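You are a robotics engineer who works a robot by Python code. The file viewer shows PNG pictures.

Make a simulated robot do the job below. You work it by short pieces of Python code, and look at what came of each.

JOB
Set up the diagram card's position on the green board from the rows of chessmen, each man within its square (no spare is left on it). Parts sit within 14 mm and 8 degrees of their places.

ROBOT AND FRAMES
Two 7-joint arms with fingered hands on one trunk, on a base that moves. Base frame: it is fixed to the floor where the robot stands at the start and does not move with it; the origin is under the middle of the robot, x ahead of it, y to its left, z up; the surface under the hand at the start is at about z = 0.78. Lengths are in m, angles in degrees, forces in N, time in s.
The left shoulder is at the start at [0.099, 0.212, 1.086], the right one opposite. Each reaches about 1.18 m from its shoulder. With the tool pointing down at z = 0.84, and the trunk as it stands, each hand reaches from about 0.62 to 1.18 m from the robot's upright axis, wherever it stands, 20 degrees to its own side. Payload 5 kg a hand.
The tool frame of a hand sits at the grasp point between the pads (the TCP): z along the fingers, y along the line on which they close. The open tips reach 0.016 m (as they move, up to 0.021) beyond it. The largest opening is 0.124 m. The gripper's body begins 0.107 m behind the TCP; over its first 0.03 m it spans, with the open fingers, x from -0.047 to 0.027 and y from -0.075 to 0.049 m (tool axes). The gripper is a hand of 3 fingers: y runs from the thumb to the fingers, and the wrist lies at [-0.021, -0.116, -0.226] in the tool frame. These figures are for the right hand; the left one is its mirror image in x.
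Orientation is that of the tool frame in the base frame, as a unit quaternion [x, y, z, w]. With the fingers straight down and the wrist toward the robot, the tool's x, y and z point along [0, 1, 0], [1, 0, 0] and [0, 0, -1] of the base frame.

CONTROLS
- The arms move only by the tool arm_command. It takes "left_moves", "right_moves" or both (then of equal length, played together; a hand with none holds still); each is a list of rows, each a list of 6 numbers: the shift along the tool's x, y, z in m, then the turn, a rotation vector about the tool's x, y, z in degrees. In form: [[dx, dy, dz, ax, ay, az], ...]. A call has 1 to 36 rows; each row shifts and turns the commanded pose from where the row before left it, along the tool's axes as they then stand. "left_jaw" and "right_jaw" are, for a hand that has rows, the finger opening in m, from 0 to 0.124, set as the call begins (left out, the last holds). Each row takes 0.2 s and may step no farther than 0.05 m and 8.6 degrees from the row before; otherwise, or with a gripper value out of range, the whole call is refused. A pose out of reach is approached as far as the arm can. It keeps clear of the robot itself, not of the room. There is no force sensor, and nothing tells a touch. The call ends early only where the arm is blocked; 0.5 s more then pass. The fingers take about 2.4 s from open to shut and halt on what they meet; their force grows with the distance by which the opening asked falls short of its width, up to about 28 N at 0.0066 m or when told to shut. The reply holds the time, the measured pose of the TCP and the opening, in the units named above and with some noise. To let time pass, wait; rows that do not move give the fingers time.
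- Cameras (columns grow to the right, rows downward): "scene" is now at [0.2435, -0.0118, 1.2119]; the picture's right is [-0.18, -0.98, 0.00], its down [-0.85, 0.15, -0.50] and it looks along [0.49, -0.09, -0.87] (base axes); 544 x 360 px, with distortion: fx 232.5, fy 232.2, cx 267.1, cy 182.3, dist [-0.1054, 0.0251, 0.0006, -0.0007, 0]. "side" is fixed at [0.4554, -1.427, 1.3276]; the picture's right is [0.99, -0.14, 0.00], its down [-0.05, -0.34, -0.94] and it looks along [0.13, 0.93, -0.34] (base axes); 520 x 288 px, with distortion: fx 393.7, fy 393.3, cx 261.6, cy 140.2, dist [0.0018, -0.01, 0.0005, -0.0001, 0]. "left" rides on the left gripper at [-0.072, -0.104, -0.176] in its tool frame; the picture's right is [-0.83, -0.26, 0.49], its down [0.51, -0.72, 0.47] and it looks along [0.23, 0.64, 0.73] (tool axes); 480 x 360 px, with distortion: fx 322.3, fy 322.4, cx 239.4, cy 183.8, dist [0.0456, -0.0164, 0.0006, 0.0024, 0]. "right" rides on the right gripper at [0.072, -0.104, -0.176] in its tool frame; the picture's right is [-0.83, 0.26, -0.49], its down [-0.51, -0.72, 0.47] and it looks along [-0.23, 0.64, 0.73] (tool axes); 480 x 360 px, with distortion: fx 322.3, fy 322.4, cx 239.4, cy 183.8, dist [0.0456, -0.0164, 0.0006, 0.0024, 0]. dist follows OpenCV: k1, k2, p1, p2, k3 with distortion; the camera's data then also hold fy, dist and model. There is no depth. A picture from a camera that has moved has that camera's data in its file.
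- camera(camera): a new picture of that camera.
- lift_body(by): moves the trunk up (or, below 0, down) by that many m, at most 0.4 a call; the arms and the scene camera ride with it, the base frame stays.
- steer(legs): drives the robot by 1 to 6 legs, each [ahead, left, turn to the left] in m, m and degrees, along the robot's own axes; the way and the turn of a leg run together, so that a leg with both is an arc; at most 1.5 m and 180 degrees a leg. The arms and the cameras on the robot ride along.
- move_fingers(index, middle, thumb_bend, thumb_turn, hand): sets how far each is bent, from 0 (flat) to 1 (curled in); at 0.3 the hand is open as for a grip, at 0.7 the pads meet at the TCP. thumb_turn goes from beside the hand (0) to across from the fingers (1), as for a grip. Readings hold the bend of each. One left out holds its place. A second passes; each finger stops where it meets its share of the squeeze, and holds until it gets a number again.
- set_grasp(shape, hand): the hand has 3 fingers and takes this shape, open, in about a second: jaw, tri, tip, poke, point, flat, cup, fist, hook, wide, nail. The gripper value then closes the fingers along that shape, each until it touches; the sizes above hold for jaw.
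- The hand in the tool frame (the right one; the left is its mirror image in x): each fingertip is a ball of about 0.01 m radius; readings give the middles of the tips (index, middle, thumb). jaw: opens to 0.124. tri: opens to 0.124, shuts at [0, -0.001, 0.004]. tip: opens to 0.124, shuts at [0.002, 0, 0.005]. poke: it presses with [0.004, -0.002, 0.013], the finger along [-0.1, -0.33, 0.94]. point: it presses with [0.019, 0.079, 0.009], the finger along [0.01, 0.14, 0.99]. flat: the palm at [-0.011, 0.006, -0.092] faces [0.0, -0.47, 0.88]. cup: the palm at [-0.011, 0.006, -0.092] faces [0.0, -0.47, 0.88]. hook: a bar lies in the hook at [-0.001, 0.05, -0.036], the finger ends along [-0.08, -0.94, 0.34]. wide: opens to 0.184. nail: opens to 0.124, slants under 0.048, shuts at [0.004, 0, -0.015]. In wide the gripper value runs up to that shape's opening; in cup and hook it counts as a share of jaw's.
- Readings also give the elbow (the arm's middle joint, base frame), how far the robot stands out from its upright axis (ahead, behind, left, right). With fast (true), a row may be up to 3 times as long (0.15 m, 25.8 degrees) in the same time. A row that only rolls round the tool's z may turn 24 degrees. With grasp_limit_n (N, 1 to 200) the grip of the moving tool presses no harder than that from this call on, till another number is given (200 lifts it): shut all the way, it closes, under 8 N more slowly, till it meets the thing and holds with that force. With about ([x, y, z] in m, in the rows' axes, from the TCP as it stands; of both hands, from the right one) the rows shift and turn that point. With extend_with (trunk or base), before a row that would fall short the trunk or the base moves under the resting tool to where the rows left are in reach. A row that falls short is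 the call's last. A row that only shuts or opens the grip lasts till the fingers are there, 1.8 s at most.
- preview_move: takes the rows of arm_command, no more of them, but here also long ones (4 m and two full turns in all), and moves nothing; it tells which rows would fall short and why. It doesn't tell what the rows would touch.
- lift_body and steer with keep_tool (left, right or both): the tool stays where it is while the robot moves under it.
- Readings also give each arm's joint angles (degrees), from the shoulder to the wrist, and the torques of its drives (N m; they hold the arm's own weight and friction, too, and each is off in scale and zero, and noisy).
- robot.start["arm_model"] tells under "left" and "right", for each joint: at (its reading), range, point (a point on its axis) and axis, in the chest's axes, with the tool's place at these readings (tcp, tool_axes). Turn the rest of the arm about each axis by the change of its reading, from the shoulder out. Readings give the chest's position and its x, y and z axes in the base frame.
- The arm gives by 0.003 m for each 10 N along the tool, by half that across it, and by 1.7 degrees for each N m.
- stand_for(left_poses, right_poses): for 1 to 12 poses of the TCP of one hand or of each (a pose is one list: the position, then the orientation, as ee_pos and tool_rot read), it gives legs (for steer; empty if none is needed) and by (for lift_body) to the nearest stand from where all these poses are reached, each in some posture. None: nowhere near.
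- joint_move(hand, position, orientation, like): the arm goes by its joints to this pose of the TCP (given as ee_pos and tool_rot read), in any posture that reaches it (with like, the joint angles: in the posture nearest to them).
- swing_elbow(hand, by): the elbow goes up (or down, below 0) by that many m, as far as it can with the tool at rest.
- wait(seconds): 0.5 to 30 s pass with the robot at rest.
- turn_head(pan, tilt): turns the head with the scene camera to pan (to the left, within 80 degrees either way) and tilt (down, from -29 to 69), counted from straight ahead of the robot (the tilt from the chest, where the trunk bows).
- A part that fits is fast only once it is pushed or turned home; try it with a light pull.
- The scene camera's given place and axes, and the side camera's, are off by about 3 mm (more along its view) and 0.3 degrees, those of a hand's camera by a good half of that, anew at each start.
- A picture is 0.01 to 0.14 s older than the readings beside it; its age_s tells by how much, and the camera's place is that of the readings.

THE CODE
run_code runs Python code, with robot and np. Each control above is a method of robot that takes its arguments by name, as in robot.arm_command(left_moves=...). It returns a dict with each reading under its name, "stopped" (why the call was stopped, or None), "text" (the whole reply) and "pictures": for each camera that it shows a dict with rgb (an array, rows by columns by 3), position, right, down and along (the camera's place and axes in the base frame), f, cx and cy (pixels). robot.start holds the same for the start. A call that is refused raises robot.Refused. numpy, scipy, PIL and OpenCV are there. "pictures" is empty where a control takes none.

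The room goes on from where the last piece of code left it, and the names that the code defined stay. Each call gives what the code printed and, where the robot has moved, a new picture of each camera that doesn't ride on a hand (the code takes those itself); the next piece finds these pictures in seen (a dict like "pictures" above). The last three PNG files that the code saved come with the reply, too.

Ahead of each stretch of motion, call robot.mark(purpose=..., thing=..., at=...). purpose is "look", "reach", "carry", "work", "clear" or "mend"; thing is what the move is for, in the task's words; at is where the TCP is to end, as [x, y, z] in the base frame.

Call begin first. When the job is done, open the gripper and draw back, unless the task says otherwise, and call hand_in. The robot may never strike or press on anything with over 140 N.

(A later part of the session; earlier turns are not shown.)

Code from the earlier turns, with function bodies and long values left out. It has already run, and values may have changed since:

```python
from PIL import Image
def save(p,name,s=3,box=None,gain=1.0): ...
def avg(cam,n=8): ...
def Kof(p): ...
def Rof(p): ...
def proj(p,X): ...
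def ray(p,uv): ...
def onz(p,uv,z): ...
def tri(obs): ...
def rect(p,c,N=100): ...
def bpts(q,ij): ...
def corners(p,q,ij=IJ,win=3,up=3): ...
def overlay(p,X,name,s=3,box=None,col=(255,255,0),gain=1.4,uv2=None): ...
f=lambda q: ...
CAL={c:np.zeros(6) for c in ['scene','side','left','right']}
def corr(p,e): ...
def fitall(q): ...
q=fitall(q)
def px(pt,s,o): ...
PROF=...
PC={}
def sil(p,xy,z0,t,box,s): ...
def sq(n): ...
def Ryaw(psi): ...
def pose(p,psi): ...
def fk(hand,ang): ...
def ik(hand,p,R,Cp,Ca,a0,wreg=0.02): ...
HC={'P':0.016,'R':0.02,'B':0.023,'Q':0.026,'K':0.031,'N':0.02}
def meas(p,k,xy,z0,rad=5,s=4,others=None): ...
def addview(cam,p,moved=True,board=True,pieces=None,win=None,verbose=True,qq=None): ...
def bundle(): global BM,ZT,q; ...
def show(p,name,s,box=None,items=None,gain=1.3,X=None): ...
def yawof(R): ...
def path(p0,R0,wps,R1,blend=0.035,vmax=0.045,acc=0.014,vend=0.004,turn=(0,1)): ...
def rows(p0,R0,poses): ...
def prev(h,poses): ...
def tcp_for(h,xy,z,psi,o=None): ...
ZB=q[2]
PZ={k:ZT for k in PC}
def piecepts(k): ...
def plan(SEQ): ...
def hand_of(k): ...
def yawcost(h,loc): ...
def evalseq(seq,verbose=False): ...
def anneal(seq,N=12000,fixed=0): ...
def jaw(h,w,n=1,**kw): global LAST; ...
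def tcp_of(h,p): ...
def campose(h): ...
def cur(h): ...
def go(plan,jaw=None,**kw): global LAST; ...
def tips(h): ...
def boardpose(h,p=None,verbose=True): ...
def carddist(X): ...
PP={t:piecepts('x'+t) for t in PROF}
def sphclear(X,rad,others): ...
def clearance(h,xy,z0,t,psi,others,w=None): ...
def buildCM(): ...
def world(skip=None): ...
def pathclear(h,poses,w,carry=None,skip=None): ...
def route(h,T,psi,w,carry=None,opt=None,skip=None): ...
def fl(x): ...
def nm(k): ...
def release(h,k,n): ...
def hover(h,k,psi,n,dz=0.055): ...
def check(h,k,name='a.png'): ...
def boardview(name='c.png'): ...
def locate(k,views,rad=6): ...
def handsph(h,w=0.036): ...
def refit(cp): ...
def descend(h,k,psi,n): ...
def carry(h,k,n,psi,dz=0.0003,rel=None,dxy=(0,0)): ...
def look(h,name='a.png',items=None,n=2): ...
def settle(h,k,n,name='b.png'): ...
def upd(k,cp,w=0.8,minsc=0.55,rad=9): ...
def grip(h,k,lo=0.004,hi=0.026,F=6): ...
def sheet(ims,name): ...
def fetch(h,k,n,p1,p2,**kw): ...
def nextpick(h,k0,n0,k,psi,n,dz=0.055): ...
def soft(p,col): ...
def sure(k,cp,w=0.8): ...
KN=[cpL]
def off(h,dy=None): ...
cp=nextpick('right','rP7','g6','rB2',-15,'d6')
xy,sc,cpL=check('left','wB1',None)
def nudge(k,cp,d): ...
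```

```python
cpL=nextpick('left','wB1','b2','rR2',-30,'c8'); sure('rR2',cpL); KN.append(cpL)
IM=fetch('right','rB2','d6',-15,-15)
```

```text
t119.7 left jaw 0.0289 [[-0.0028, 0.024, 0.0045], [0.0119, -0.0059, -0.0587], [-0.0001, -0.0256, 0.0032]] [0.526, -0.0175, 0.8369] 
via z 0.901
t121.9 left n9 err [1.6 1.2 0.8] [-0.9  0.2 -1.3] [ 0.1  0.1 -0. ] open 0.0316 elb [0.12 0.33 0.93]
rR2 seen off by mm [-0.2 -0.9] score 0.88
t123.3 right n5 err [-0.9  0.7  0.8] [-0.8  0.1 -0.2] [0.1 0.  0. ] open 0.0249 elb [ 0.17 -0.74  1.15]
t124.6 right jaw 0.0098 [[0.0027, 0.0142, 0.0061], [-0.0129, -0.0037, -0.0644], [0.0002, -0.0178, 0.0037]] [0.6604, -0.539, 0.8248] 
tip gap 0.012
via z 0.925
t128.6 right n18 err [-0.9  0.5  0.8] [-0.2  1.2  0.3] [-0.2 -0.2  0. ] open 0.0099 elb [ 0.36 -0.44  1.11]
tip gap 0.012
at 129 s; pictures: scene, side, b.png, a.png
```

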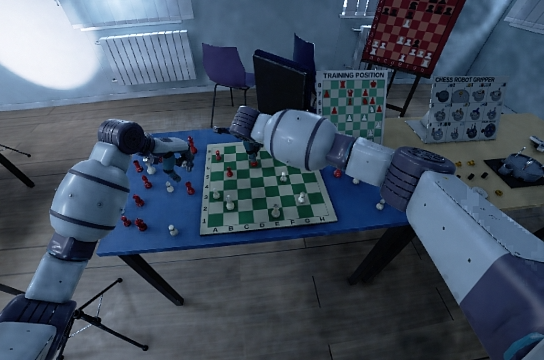

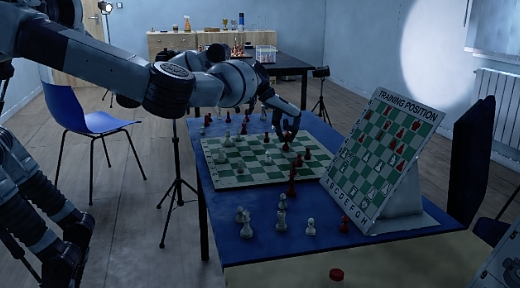

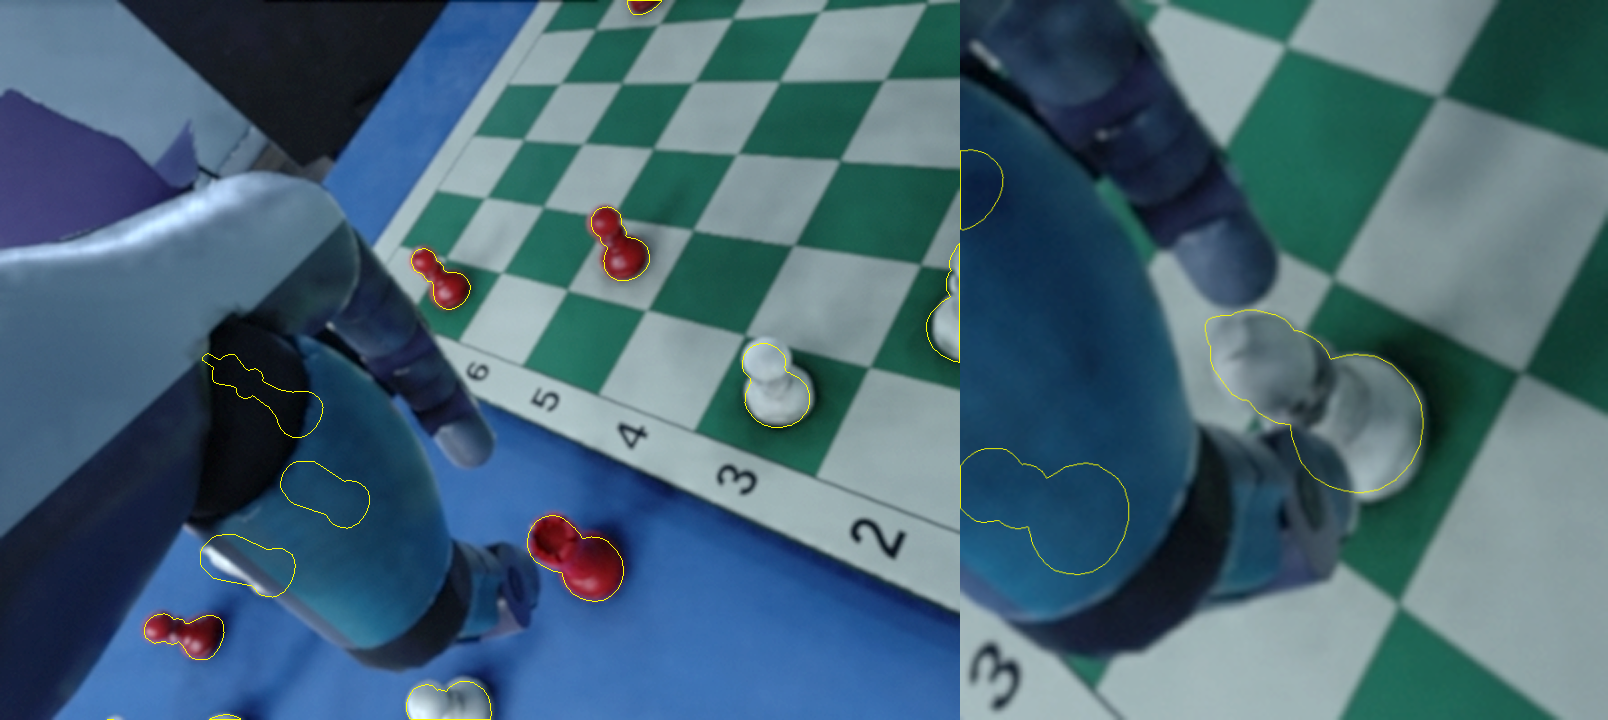

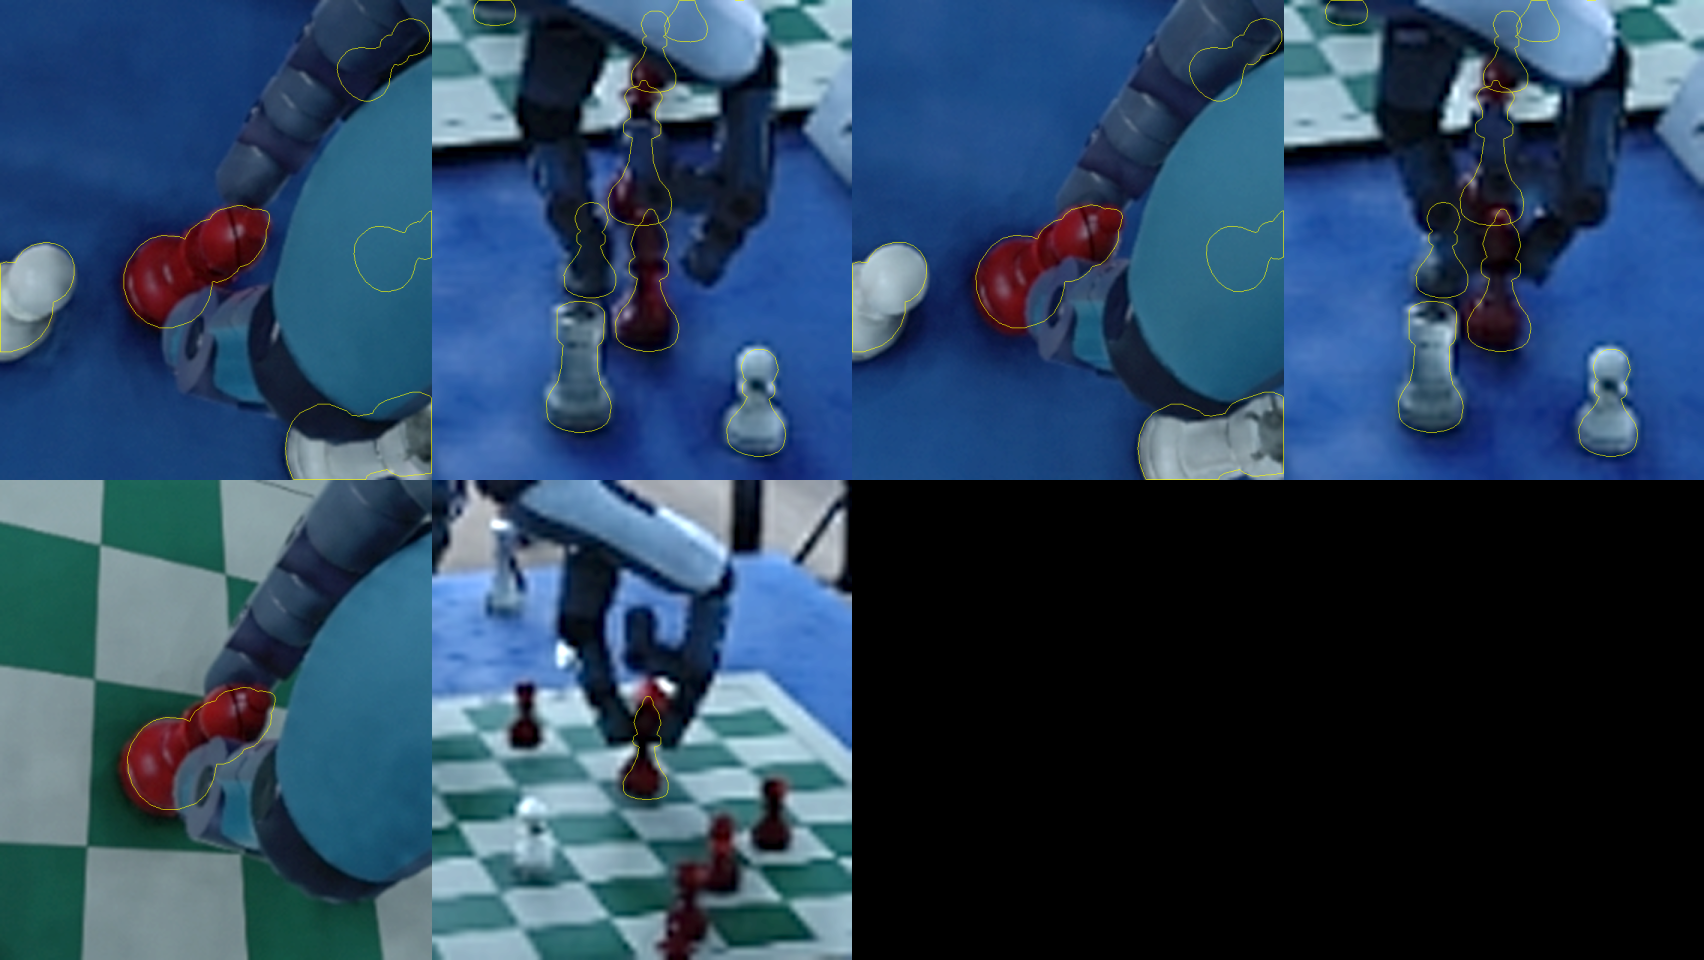

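```python
cp=nextpick('right','rB2','d6','wQ',-45,'b3'); sure('wQ',cp)
IM=fetch('left','rR2','c8',-30,-30)
```

```text
t130.2 right jaw 0.0317 [[0.0006, 0.0237, 0.0052], [-0.0118, -0.0054, -0.0577], [-0.0002, -0.0251, 0.0038]] [0.7325, -0.0977, 0.8348] 
rB2 on d6 off mm [-1.7  2.8] 0.77
via z 0.913
t134.3 right n18 err [ 1.4 -0.1  1.3] [1.  1.3 0.4] [0.2 0.4 0.1] open 0.0335 elb [ 0.08 -0.8   1.2 ]
wQ seen off by mm [-1.9  2. ] score 0.84
t135.5 left n4 err [2.4 1.2 0.7] [ 0.4  0.  -0.1] [0.1 0.  0. ] open 0.0316 elb [0.1  0.32 0.92]
t137.0 left jaw 0.0125 [[-0.0027, 0.015, 0.006], [0.0114, -0.0059, -0.0654], [-0.0001, -0.021, 0.0042]] [0.5985, 0.1393, 0.8272] 
tip gap 0.016
via z 0.896
t140.2 left n13 err [ 0.3  0.6 -0.4] [0.3 1.6 0.9] [ 0.1 -0.   0. ] open 0.0134 elb [0.31 0.14 1.01]
tip gap 0.0147
at 140 s; pictures: scene, side, b.png, a.png
```

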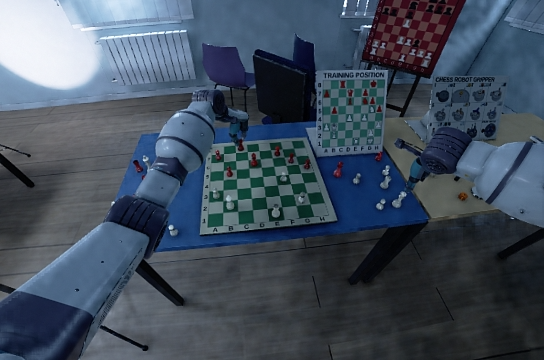

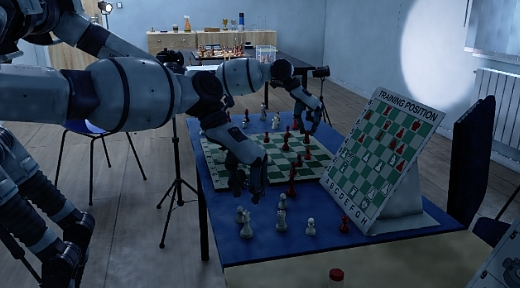

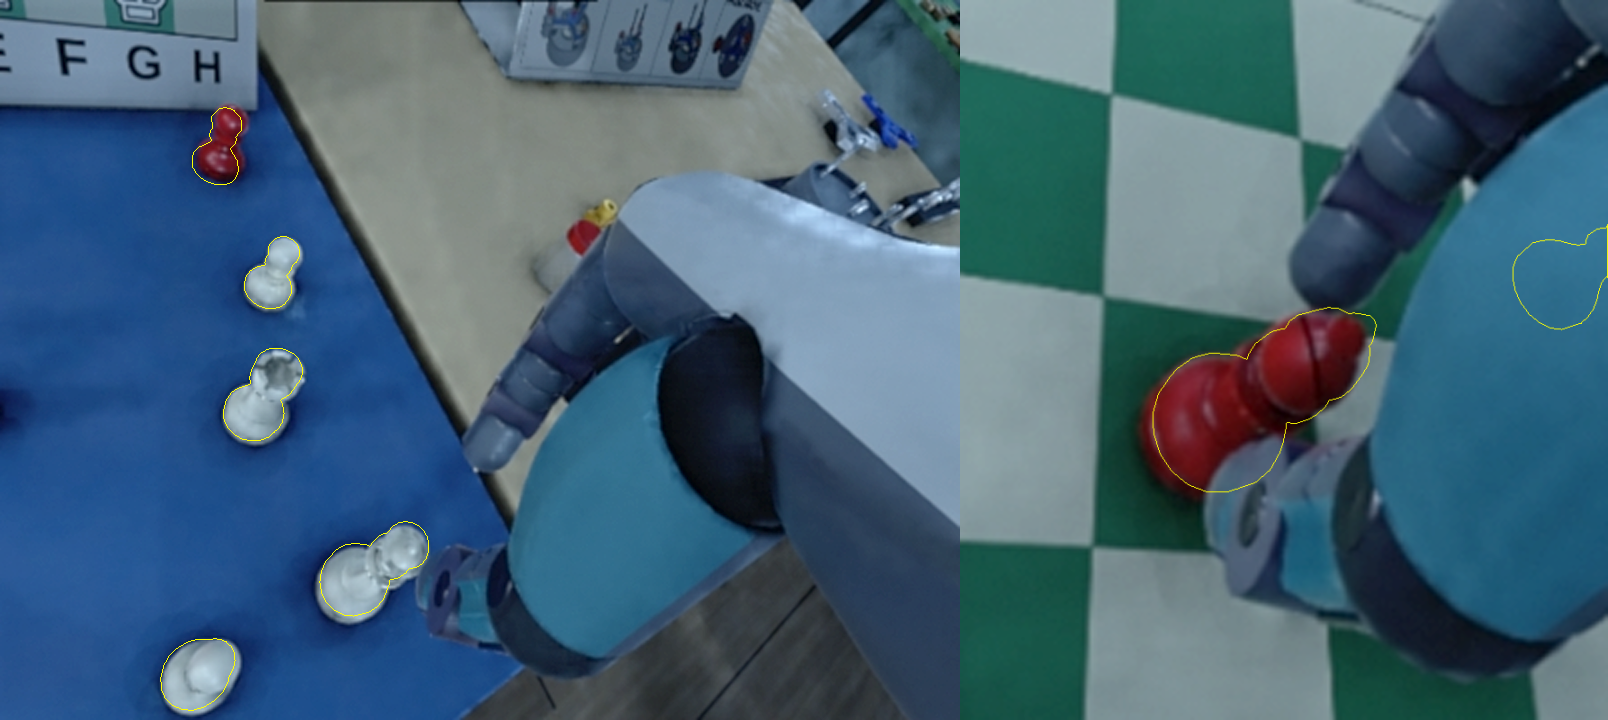

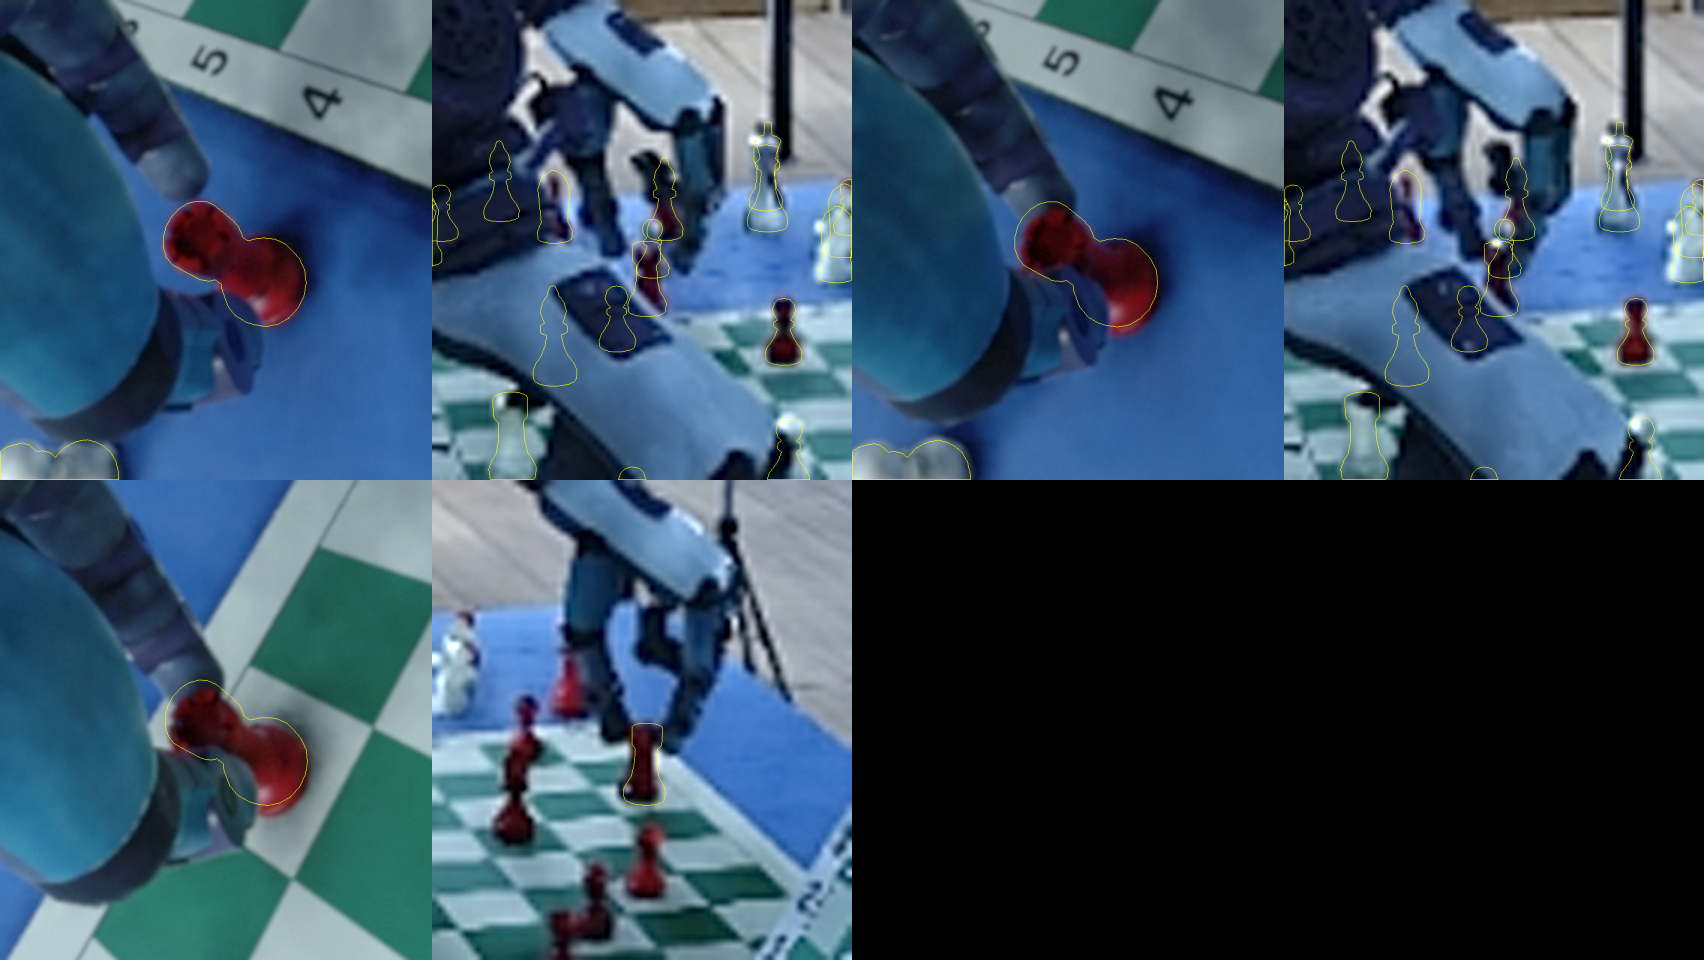

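```python
PC['rB2']=PC['rB2']+[-0.0017,0.0028]; PC['wP2']=PC['wP2']+[0.0005,-0.002]
cpL=nextpick('left','rR2','c8','wK',-30,'g1'); sure('wK',cpL); KN.append(cpL)
def opts(h,k,n,ps=(-75,-60,-45,-30,-15,0,15)):
    print(k,'pick',[(p,int(1000*clearance(h,PC[k],PZ[k],k[1],p,world(k))[0])) for p in ps]); print(n,'place',[(p,int(1000*clearance(h,sq(n),ZB,k[1],p,world(k))[0])) for p in ps])
opts('right','wQ','b3')
IM=fetch('right','wQ','b3',-45,-45)
```

```text
t141.9 left jaw 0.0341 [[-0.0011, 0.0259, 0.0047], [0.0134, -0.0047, -0.0576], [-0.0001, -0.0277, 0.0045]] [0.8271, -0.0338, 0.8372] 
rR2 on c8 off mm [-3.1  1.5] 0.74
via z 0.919
t145.1 left n14 err [ 0.7 -1.5 -0.8] [-1.7  1.  -0.7] [ 0.1 -0.1 -0.1] open 0.0341 elb [0.19 0.35 1.01]
wK seen off by mm [-2.2  0.7] score 0.75
wQ pick [(-75, 28), (-60, 32), (-45, 37), (-30, 43), (-15, 37), (0, 33), (15, 33)]
b3 place [(-75, 12), (-60, 15), (-45, 19), (-30, 13), (-15, 7), (0, 2), (15, 4)]
t146.5 right n5 err [-1.2 -0.5 -0.9] [ 0.5  0.5 -1.1] [0.2 0.3 0.1] open 0.0335 elb [ 0.08 -0.79  1.18]
t148.4 right jaw 0.0118 [[0.0027, 0.0154, 0.0046], [-0.0119, -0.005, -0.0642], [0.0003, -0.0136, 0.0028]] [0.5283, -0.6159, 0.8377] 
tip gap 0.009
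via z 0.928
t152.9 right n21 err [-3.1 -0.6 -0.9] [-1.4 -0.7  0.8] [-0.1 -0.   0. ] open 0.0119 elb [ 0.39 -0.36  1.2 ]
tip gap 0.008
at 153 s; pictures: scene, side, b.png, a.png
```

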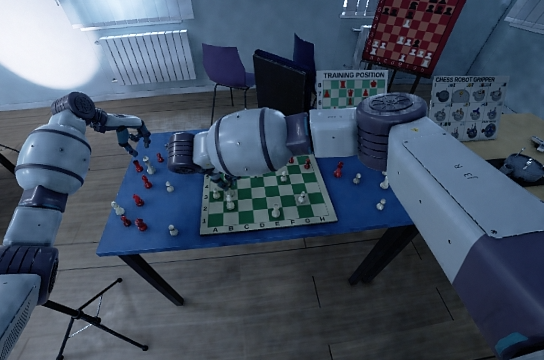

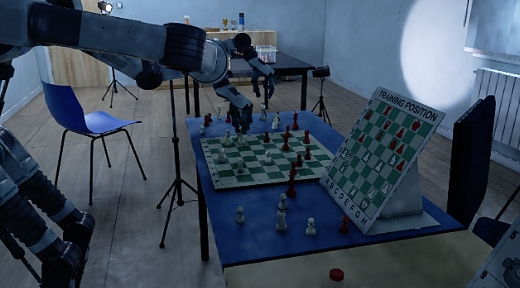

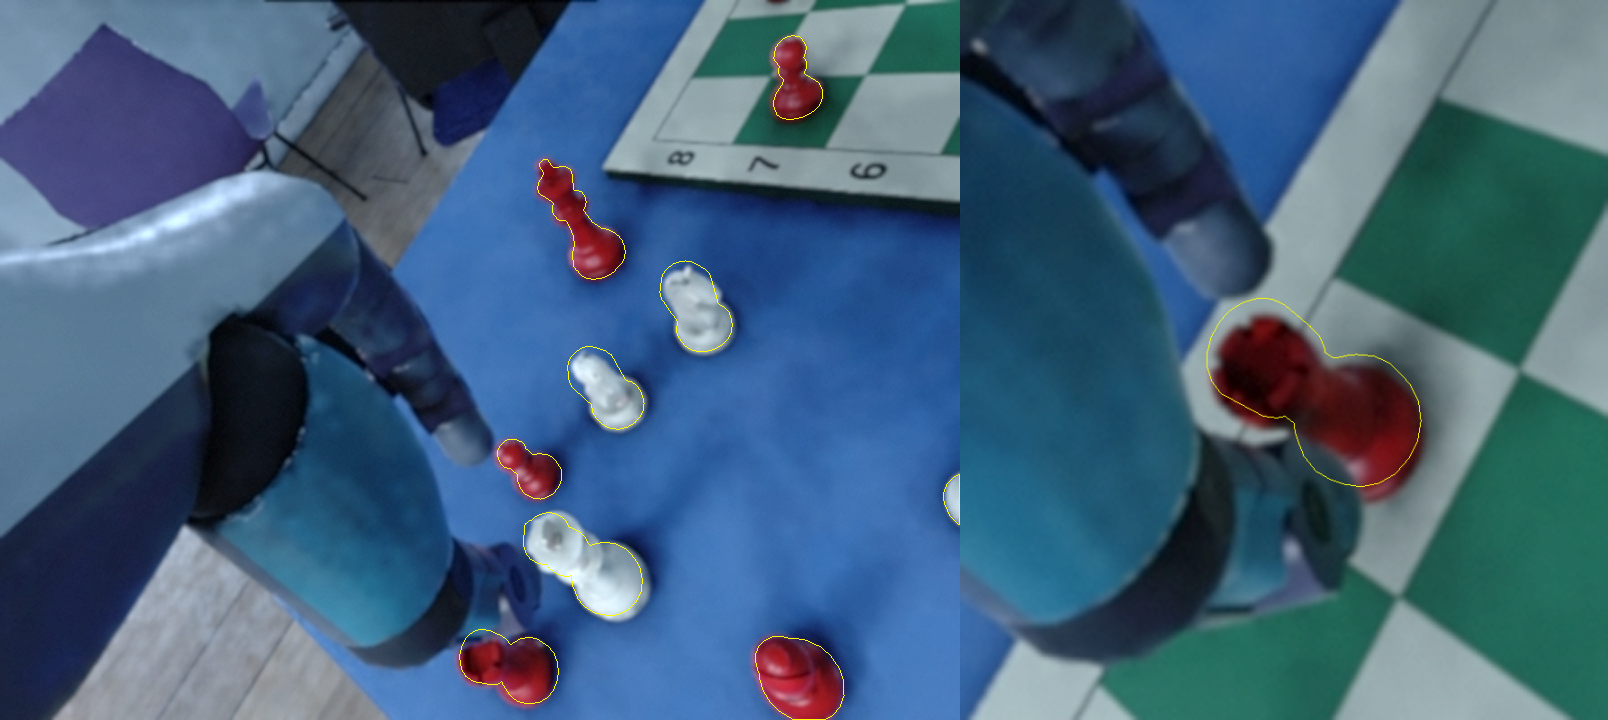

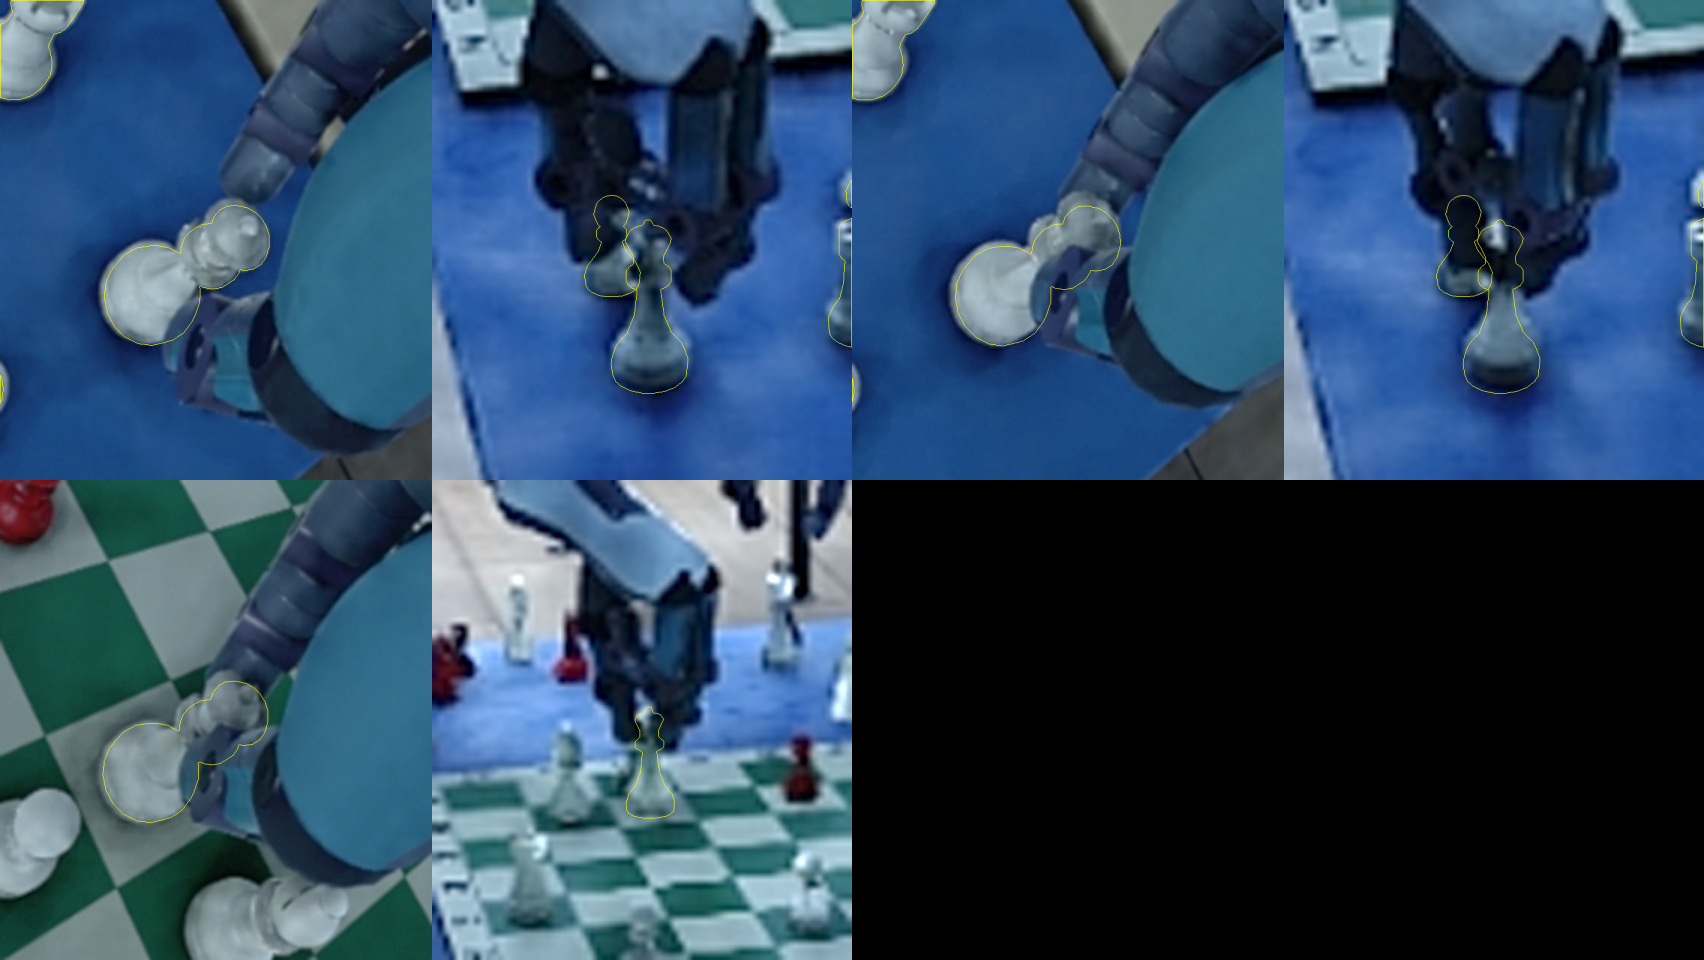

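```python
PC['rR2']=PC['rR2']+[-0.003,0.0015]
opts('right','rQ','d7')
cp=nextpick('right','wQ','b3','rQ',-30,'d7'); sure('rQ',cp)
IM=fetch('right','rQ','d7',-30,-45)
```

```text
rQ pick [(-75, 46), (-60, 53), (-45, 59), (-30, 64), (-15, 58), (0, 51), (15, 44)]
d7 place [(-75, 33), (-60, 26), (-45, 19), (-30, 12), (-15, 6), (0, 3), (15, 6)]
t154.4 right jaw 0.0353 [[0.0019, 0.0262, 0.0046], [-0.0124, -0.0052, -0.0583], [0.0007, -0.0266, 0.0029]] [0.569, -0.0143, 0.8471] 
via z 0.913
t157.7 right n14 err [0.2 1.  0.2] [ 0.7  1.3 -1.3] [ 0.  -0.1  0. ] open 0.0353 elb [ 0.27 -0.68  1.26]
rQ seen off by mm [-1.7 -0. ] score 0.86
t159.0 right n4 err [-0.7 -2.8 -0.2] [-0.4 -0.8 -1.4] [-0.  -0.1  0. ] open 0.0353 elb [ 0.28 -0.67  1.24]
t160.9 right jaw 0.0124 [[0.0027, 0.0136, 0.0048], [-0.0133, -0.0046, -0.0613], [-0.0007, -0.0139, 0.0029]] [0.6802, -0.4286, 0.8383] 
tip gap 0.0075
via z 0.928
t164.4 right n15 err [-0.8 -1.1 -0.1] [-0.1  0.4  0.2] [-0.1 -0.   0.1] open 0.0102 elb [ 0.39 -0.34  1.2 ]
tip gap 0.0075
at 164 s; pictures: scene, side, b.png, a.png
```

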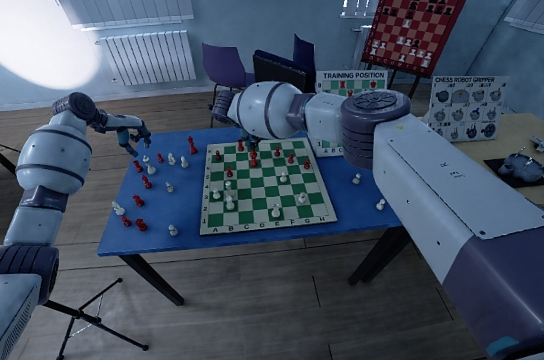

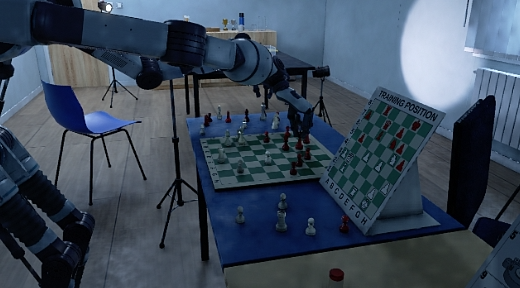

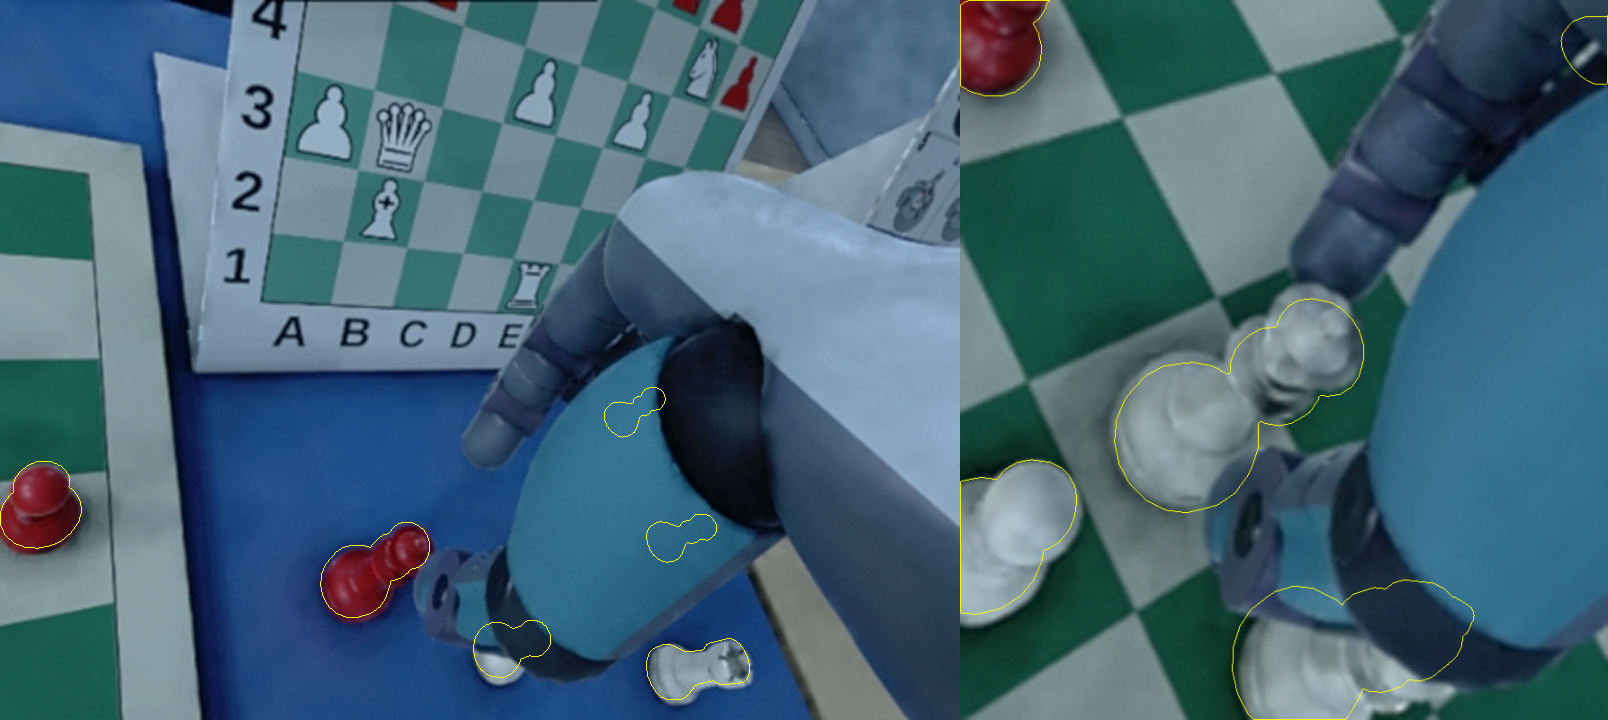

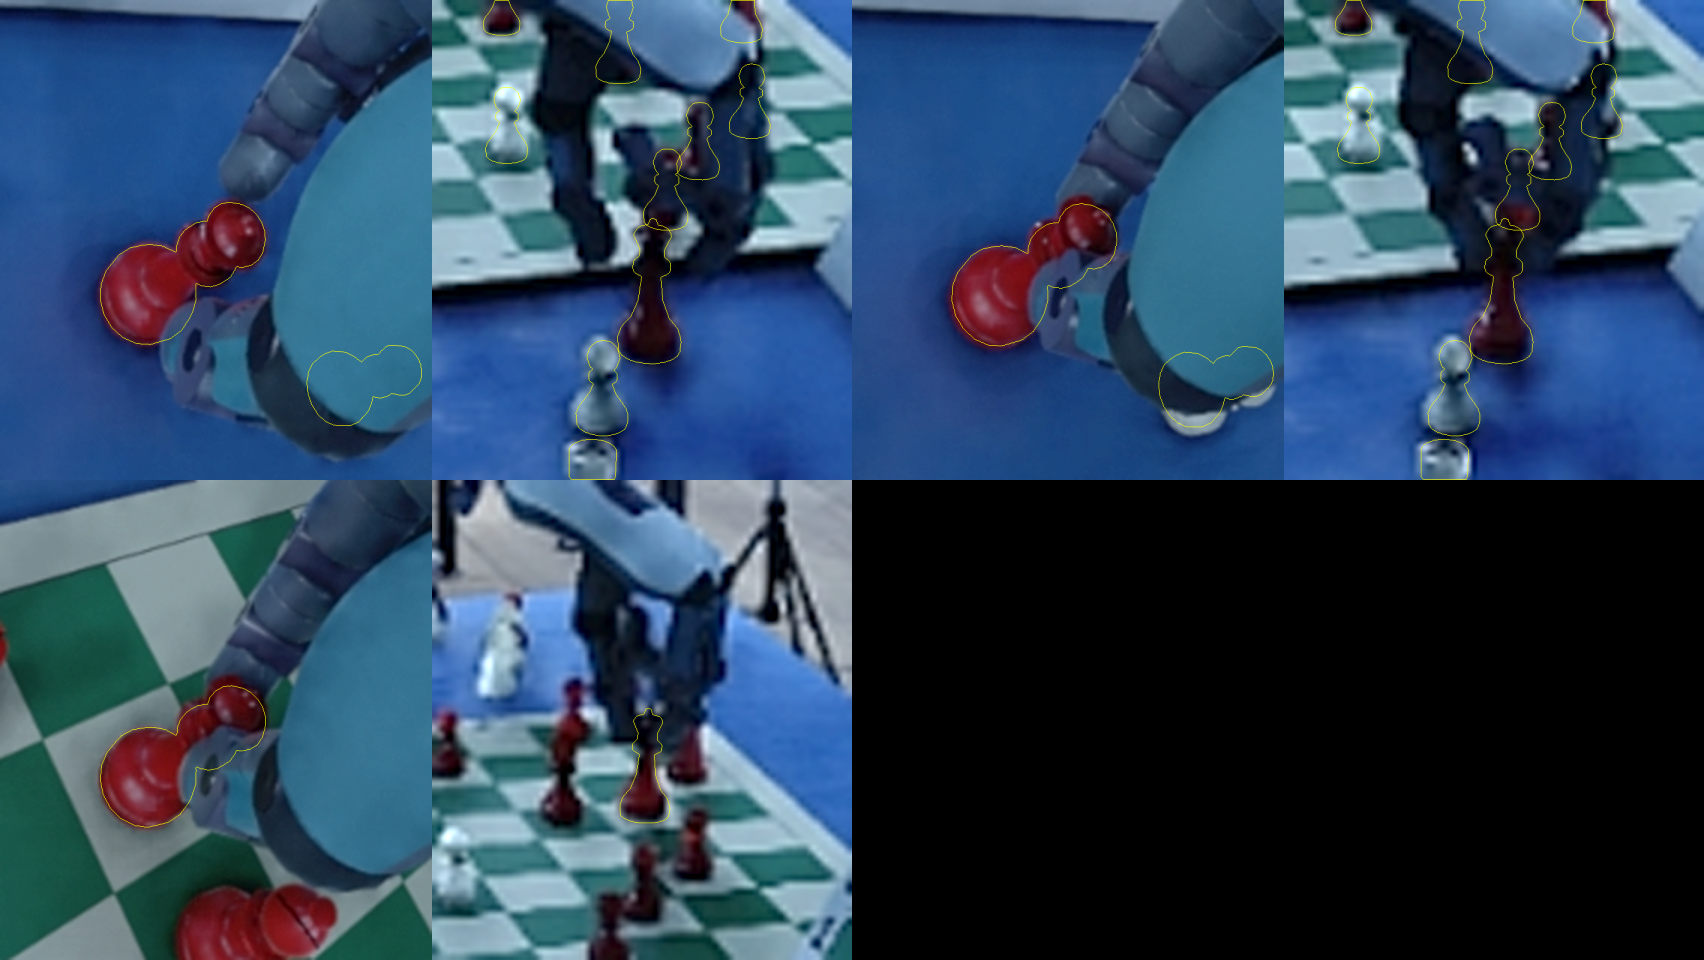

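```python
opts('right','wP6','h3')
c2,n_=refit(cp); o=locate('rP8',[c2],rad=8); print(n_,[(x-sq('h5')[:2])*1000 for x in o])
cp=nextpick('right','rQ','d7','wP6',-20,'h3'); sure('wP6',cp)
IM=fetch('right','wP6','h3',-20,-15)
c2,n_=refit(corr(avg('right',3),CAL['right'])); o=locate('rP8',[c2],rad=8); print(n_,[(x-sq('h5')[:2])*1000 for x in o])
show(c2,'c.png',2,X=bpts(q,[[7,4],[8,4],[7,5],[8,5],[7.5,4.5]]))
```

```text
wP6 pick [(-75, 32), (-60, 42), (-45, 52), (-30, 58), (-15, 51), (0, 38), (15, 25)]
h3 place [(-75, 26), (-60, 20), (-45, 17), (-30, 18), (-15, 23), (0, 30), (15, 39)]
0 []
t166.0 right jaw 0.0333 [[0.0027, 0.026, 0.0053], [-0.0133, -0.0052, -0.0583], [0.0003, -0.0254, 0.0028]] [0.781, -0.0939, 0.8494] 
rQ on d7 off mm [0.3 1. ] 0.81
via z 0.895
t169.3 right n14 err [-1.  -1.6  0.8] [-0.5  0.6  0.8] [-0.2 -0.  -0.1] open 0.0287 elb [ 0.21 -0.73  1.27]
wP6 seen off by mm [-0.7  0.6] score 0.84
t170.5 right n4 err [ 1.6 -1.2 -1.3] [ 2.5 -0.8 -1.4] [-0.2 -0.1 -0.1] open 0.0287 elb [ 0.22 -0.72  1.24]
t172.3 right jaw 0.0117 [[0.003, 0.0157, 0.0049], [-0.0127, -0.0041, -0.0656], [0.0004, -0.0132, 0.0041]] [0.6457, -0.494, 0.8125] 
tip gap 0.0089
via z 0.87
t174.6 right n10 err [-1.3 -1.   0.8] [-0.4  0.   0.3] [0.2 0.1 0.1] open 0.0107 elb [ 0.29 -0.66  1.23]
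tip gap 0.0097
rP8 [-0.5  0.5] 0.87
16 [array([ 9.55663387, -3.57499895])]
at 175 s; pictures: scene, side, b.png, a.png, c.png
```

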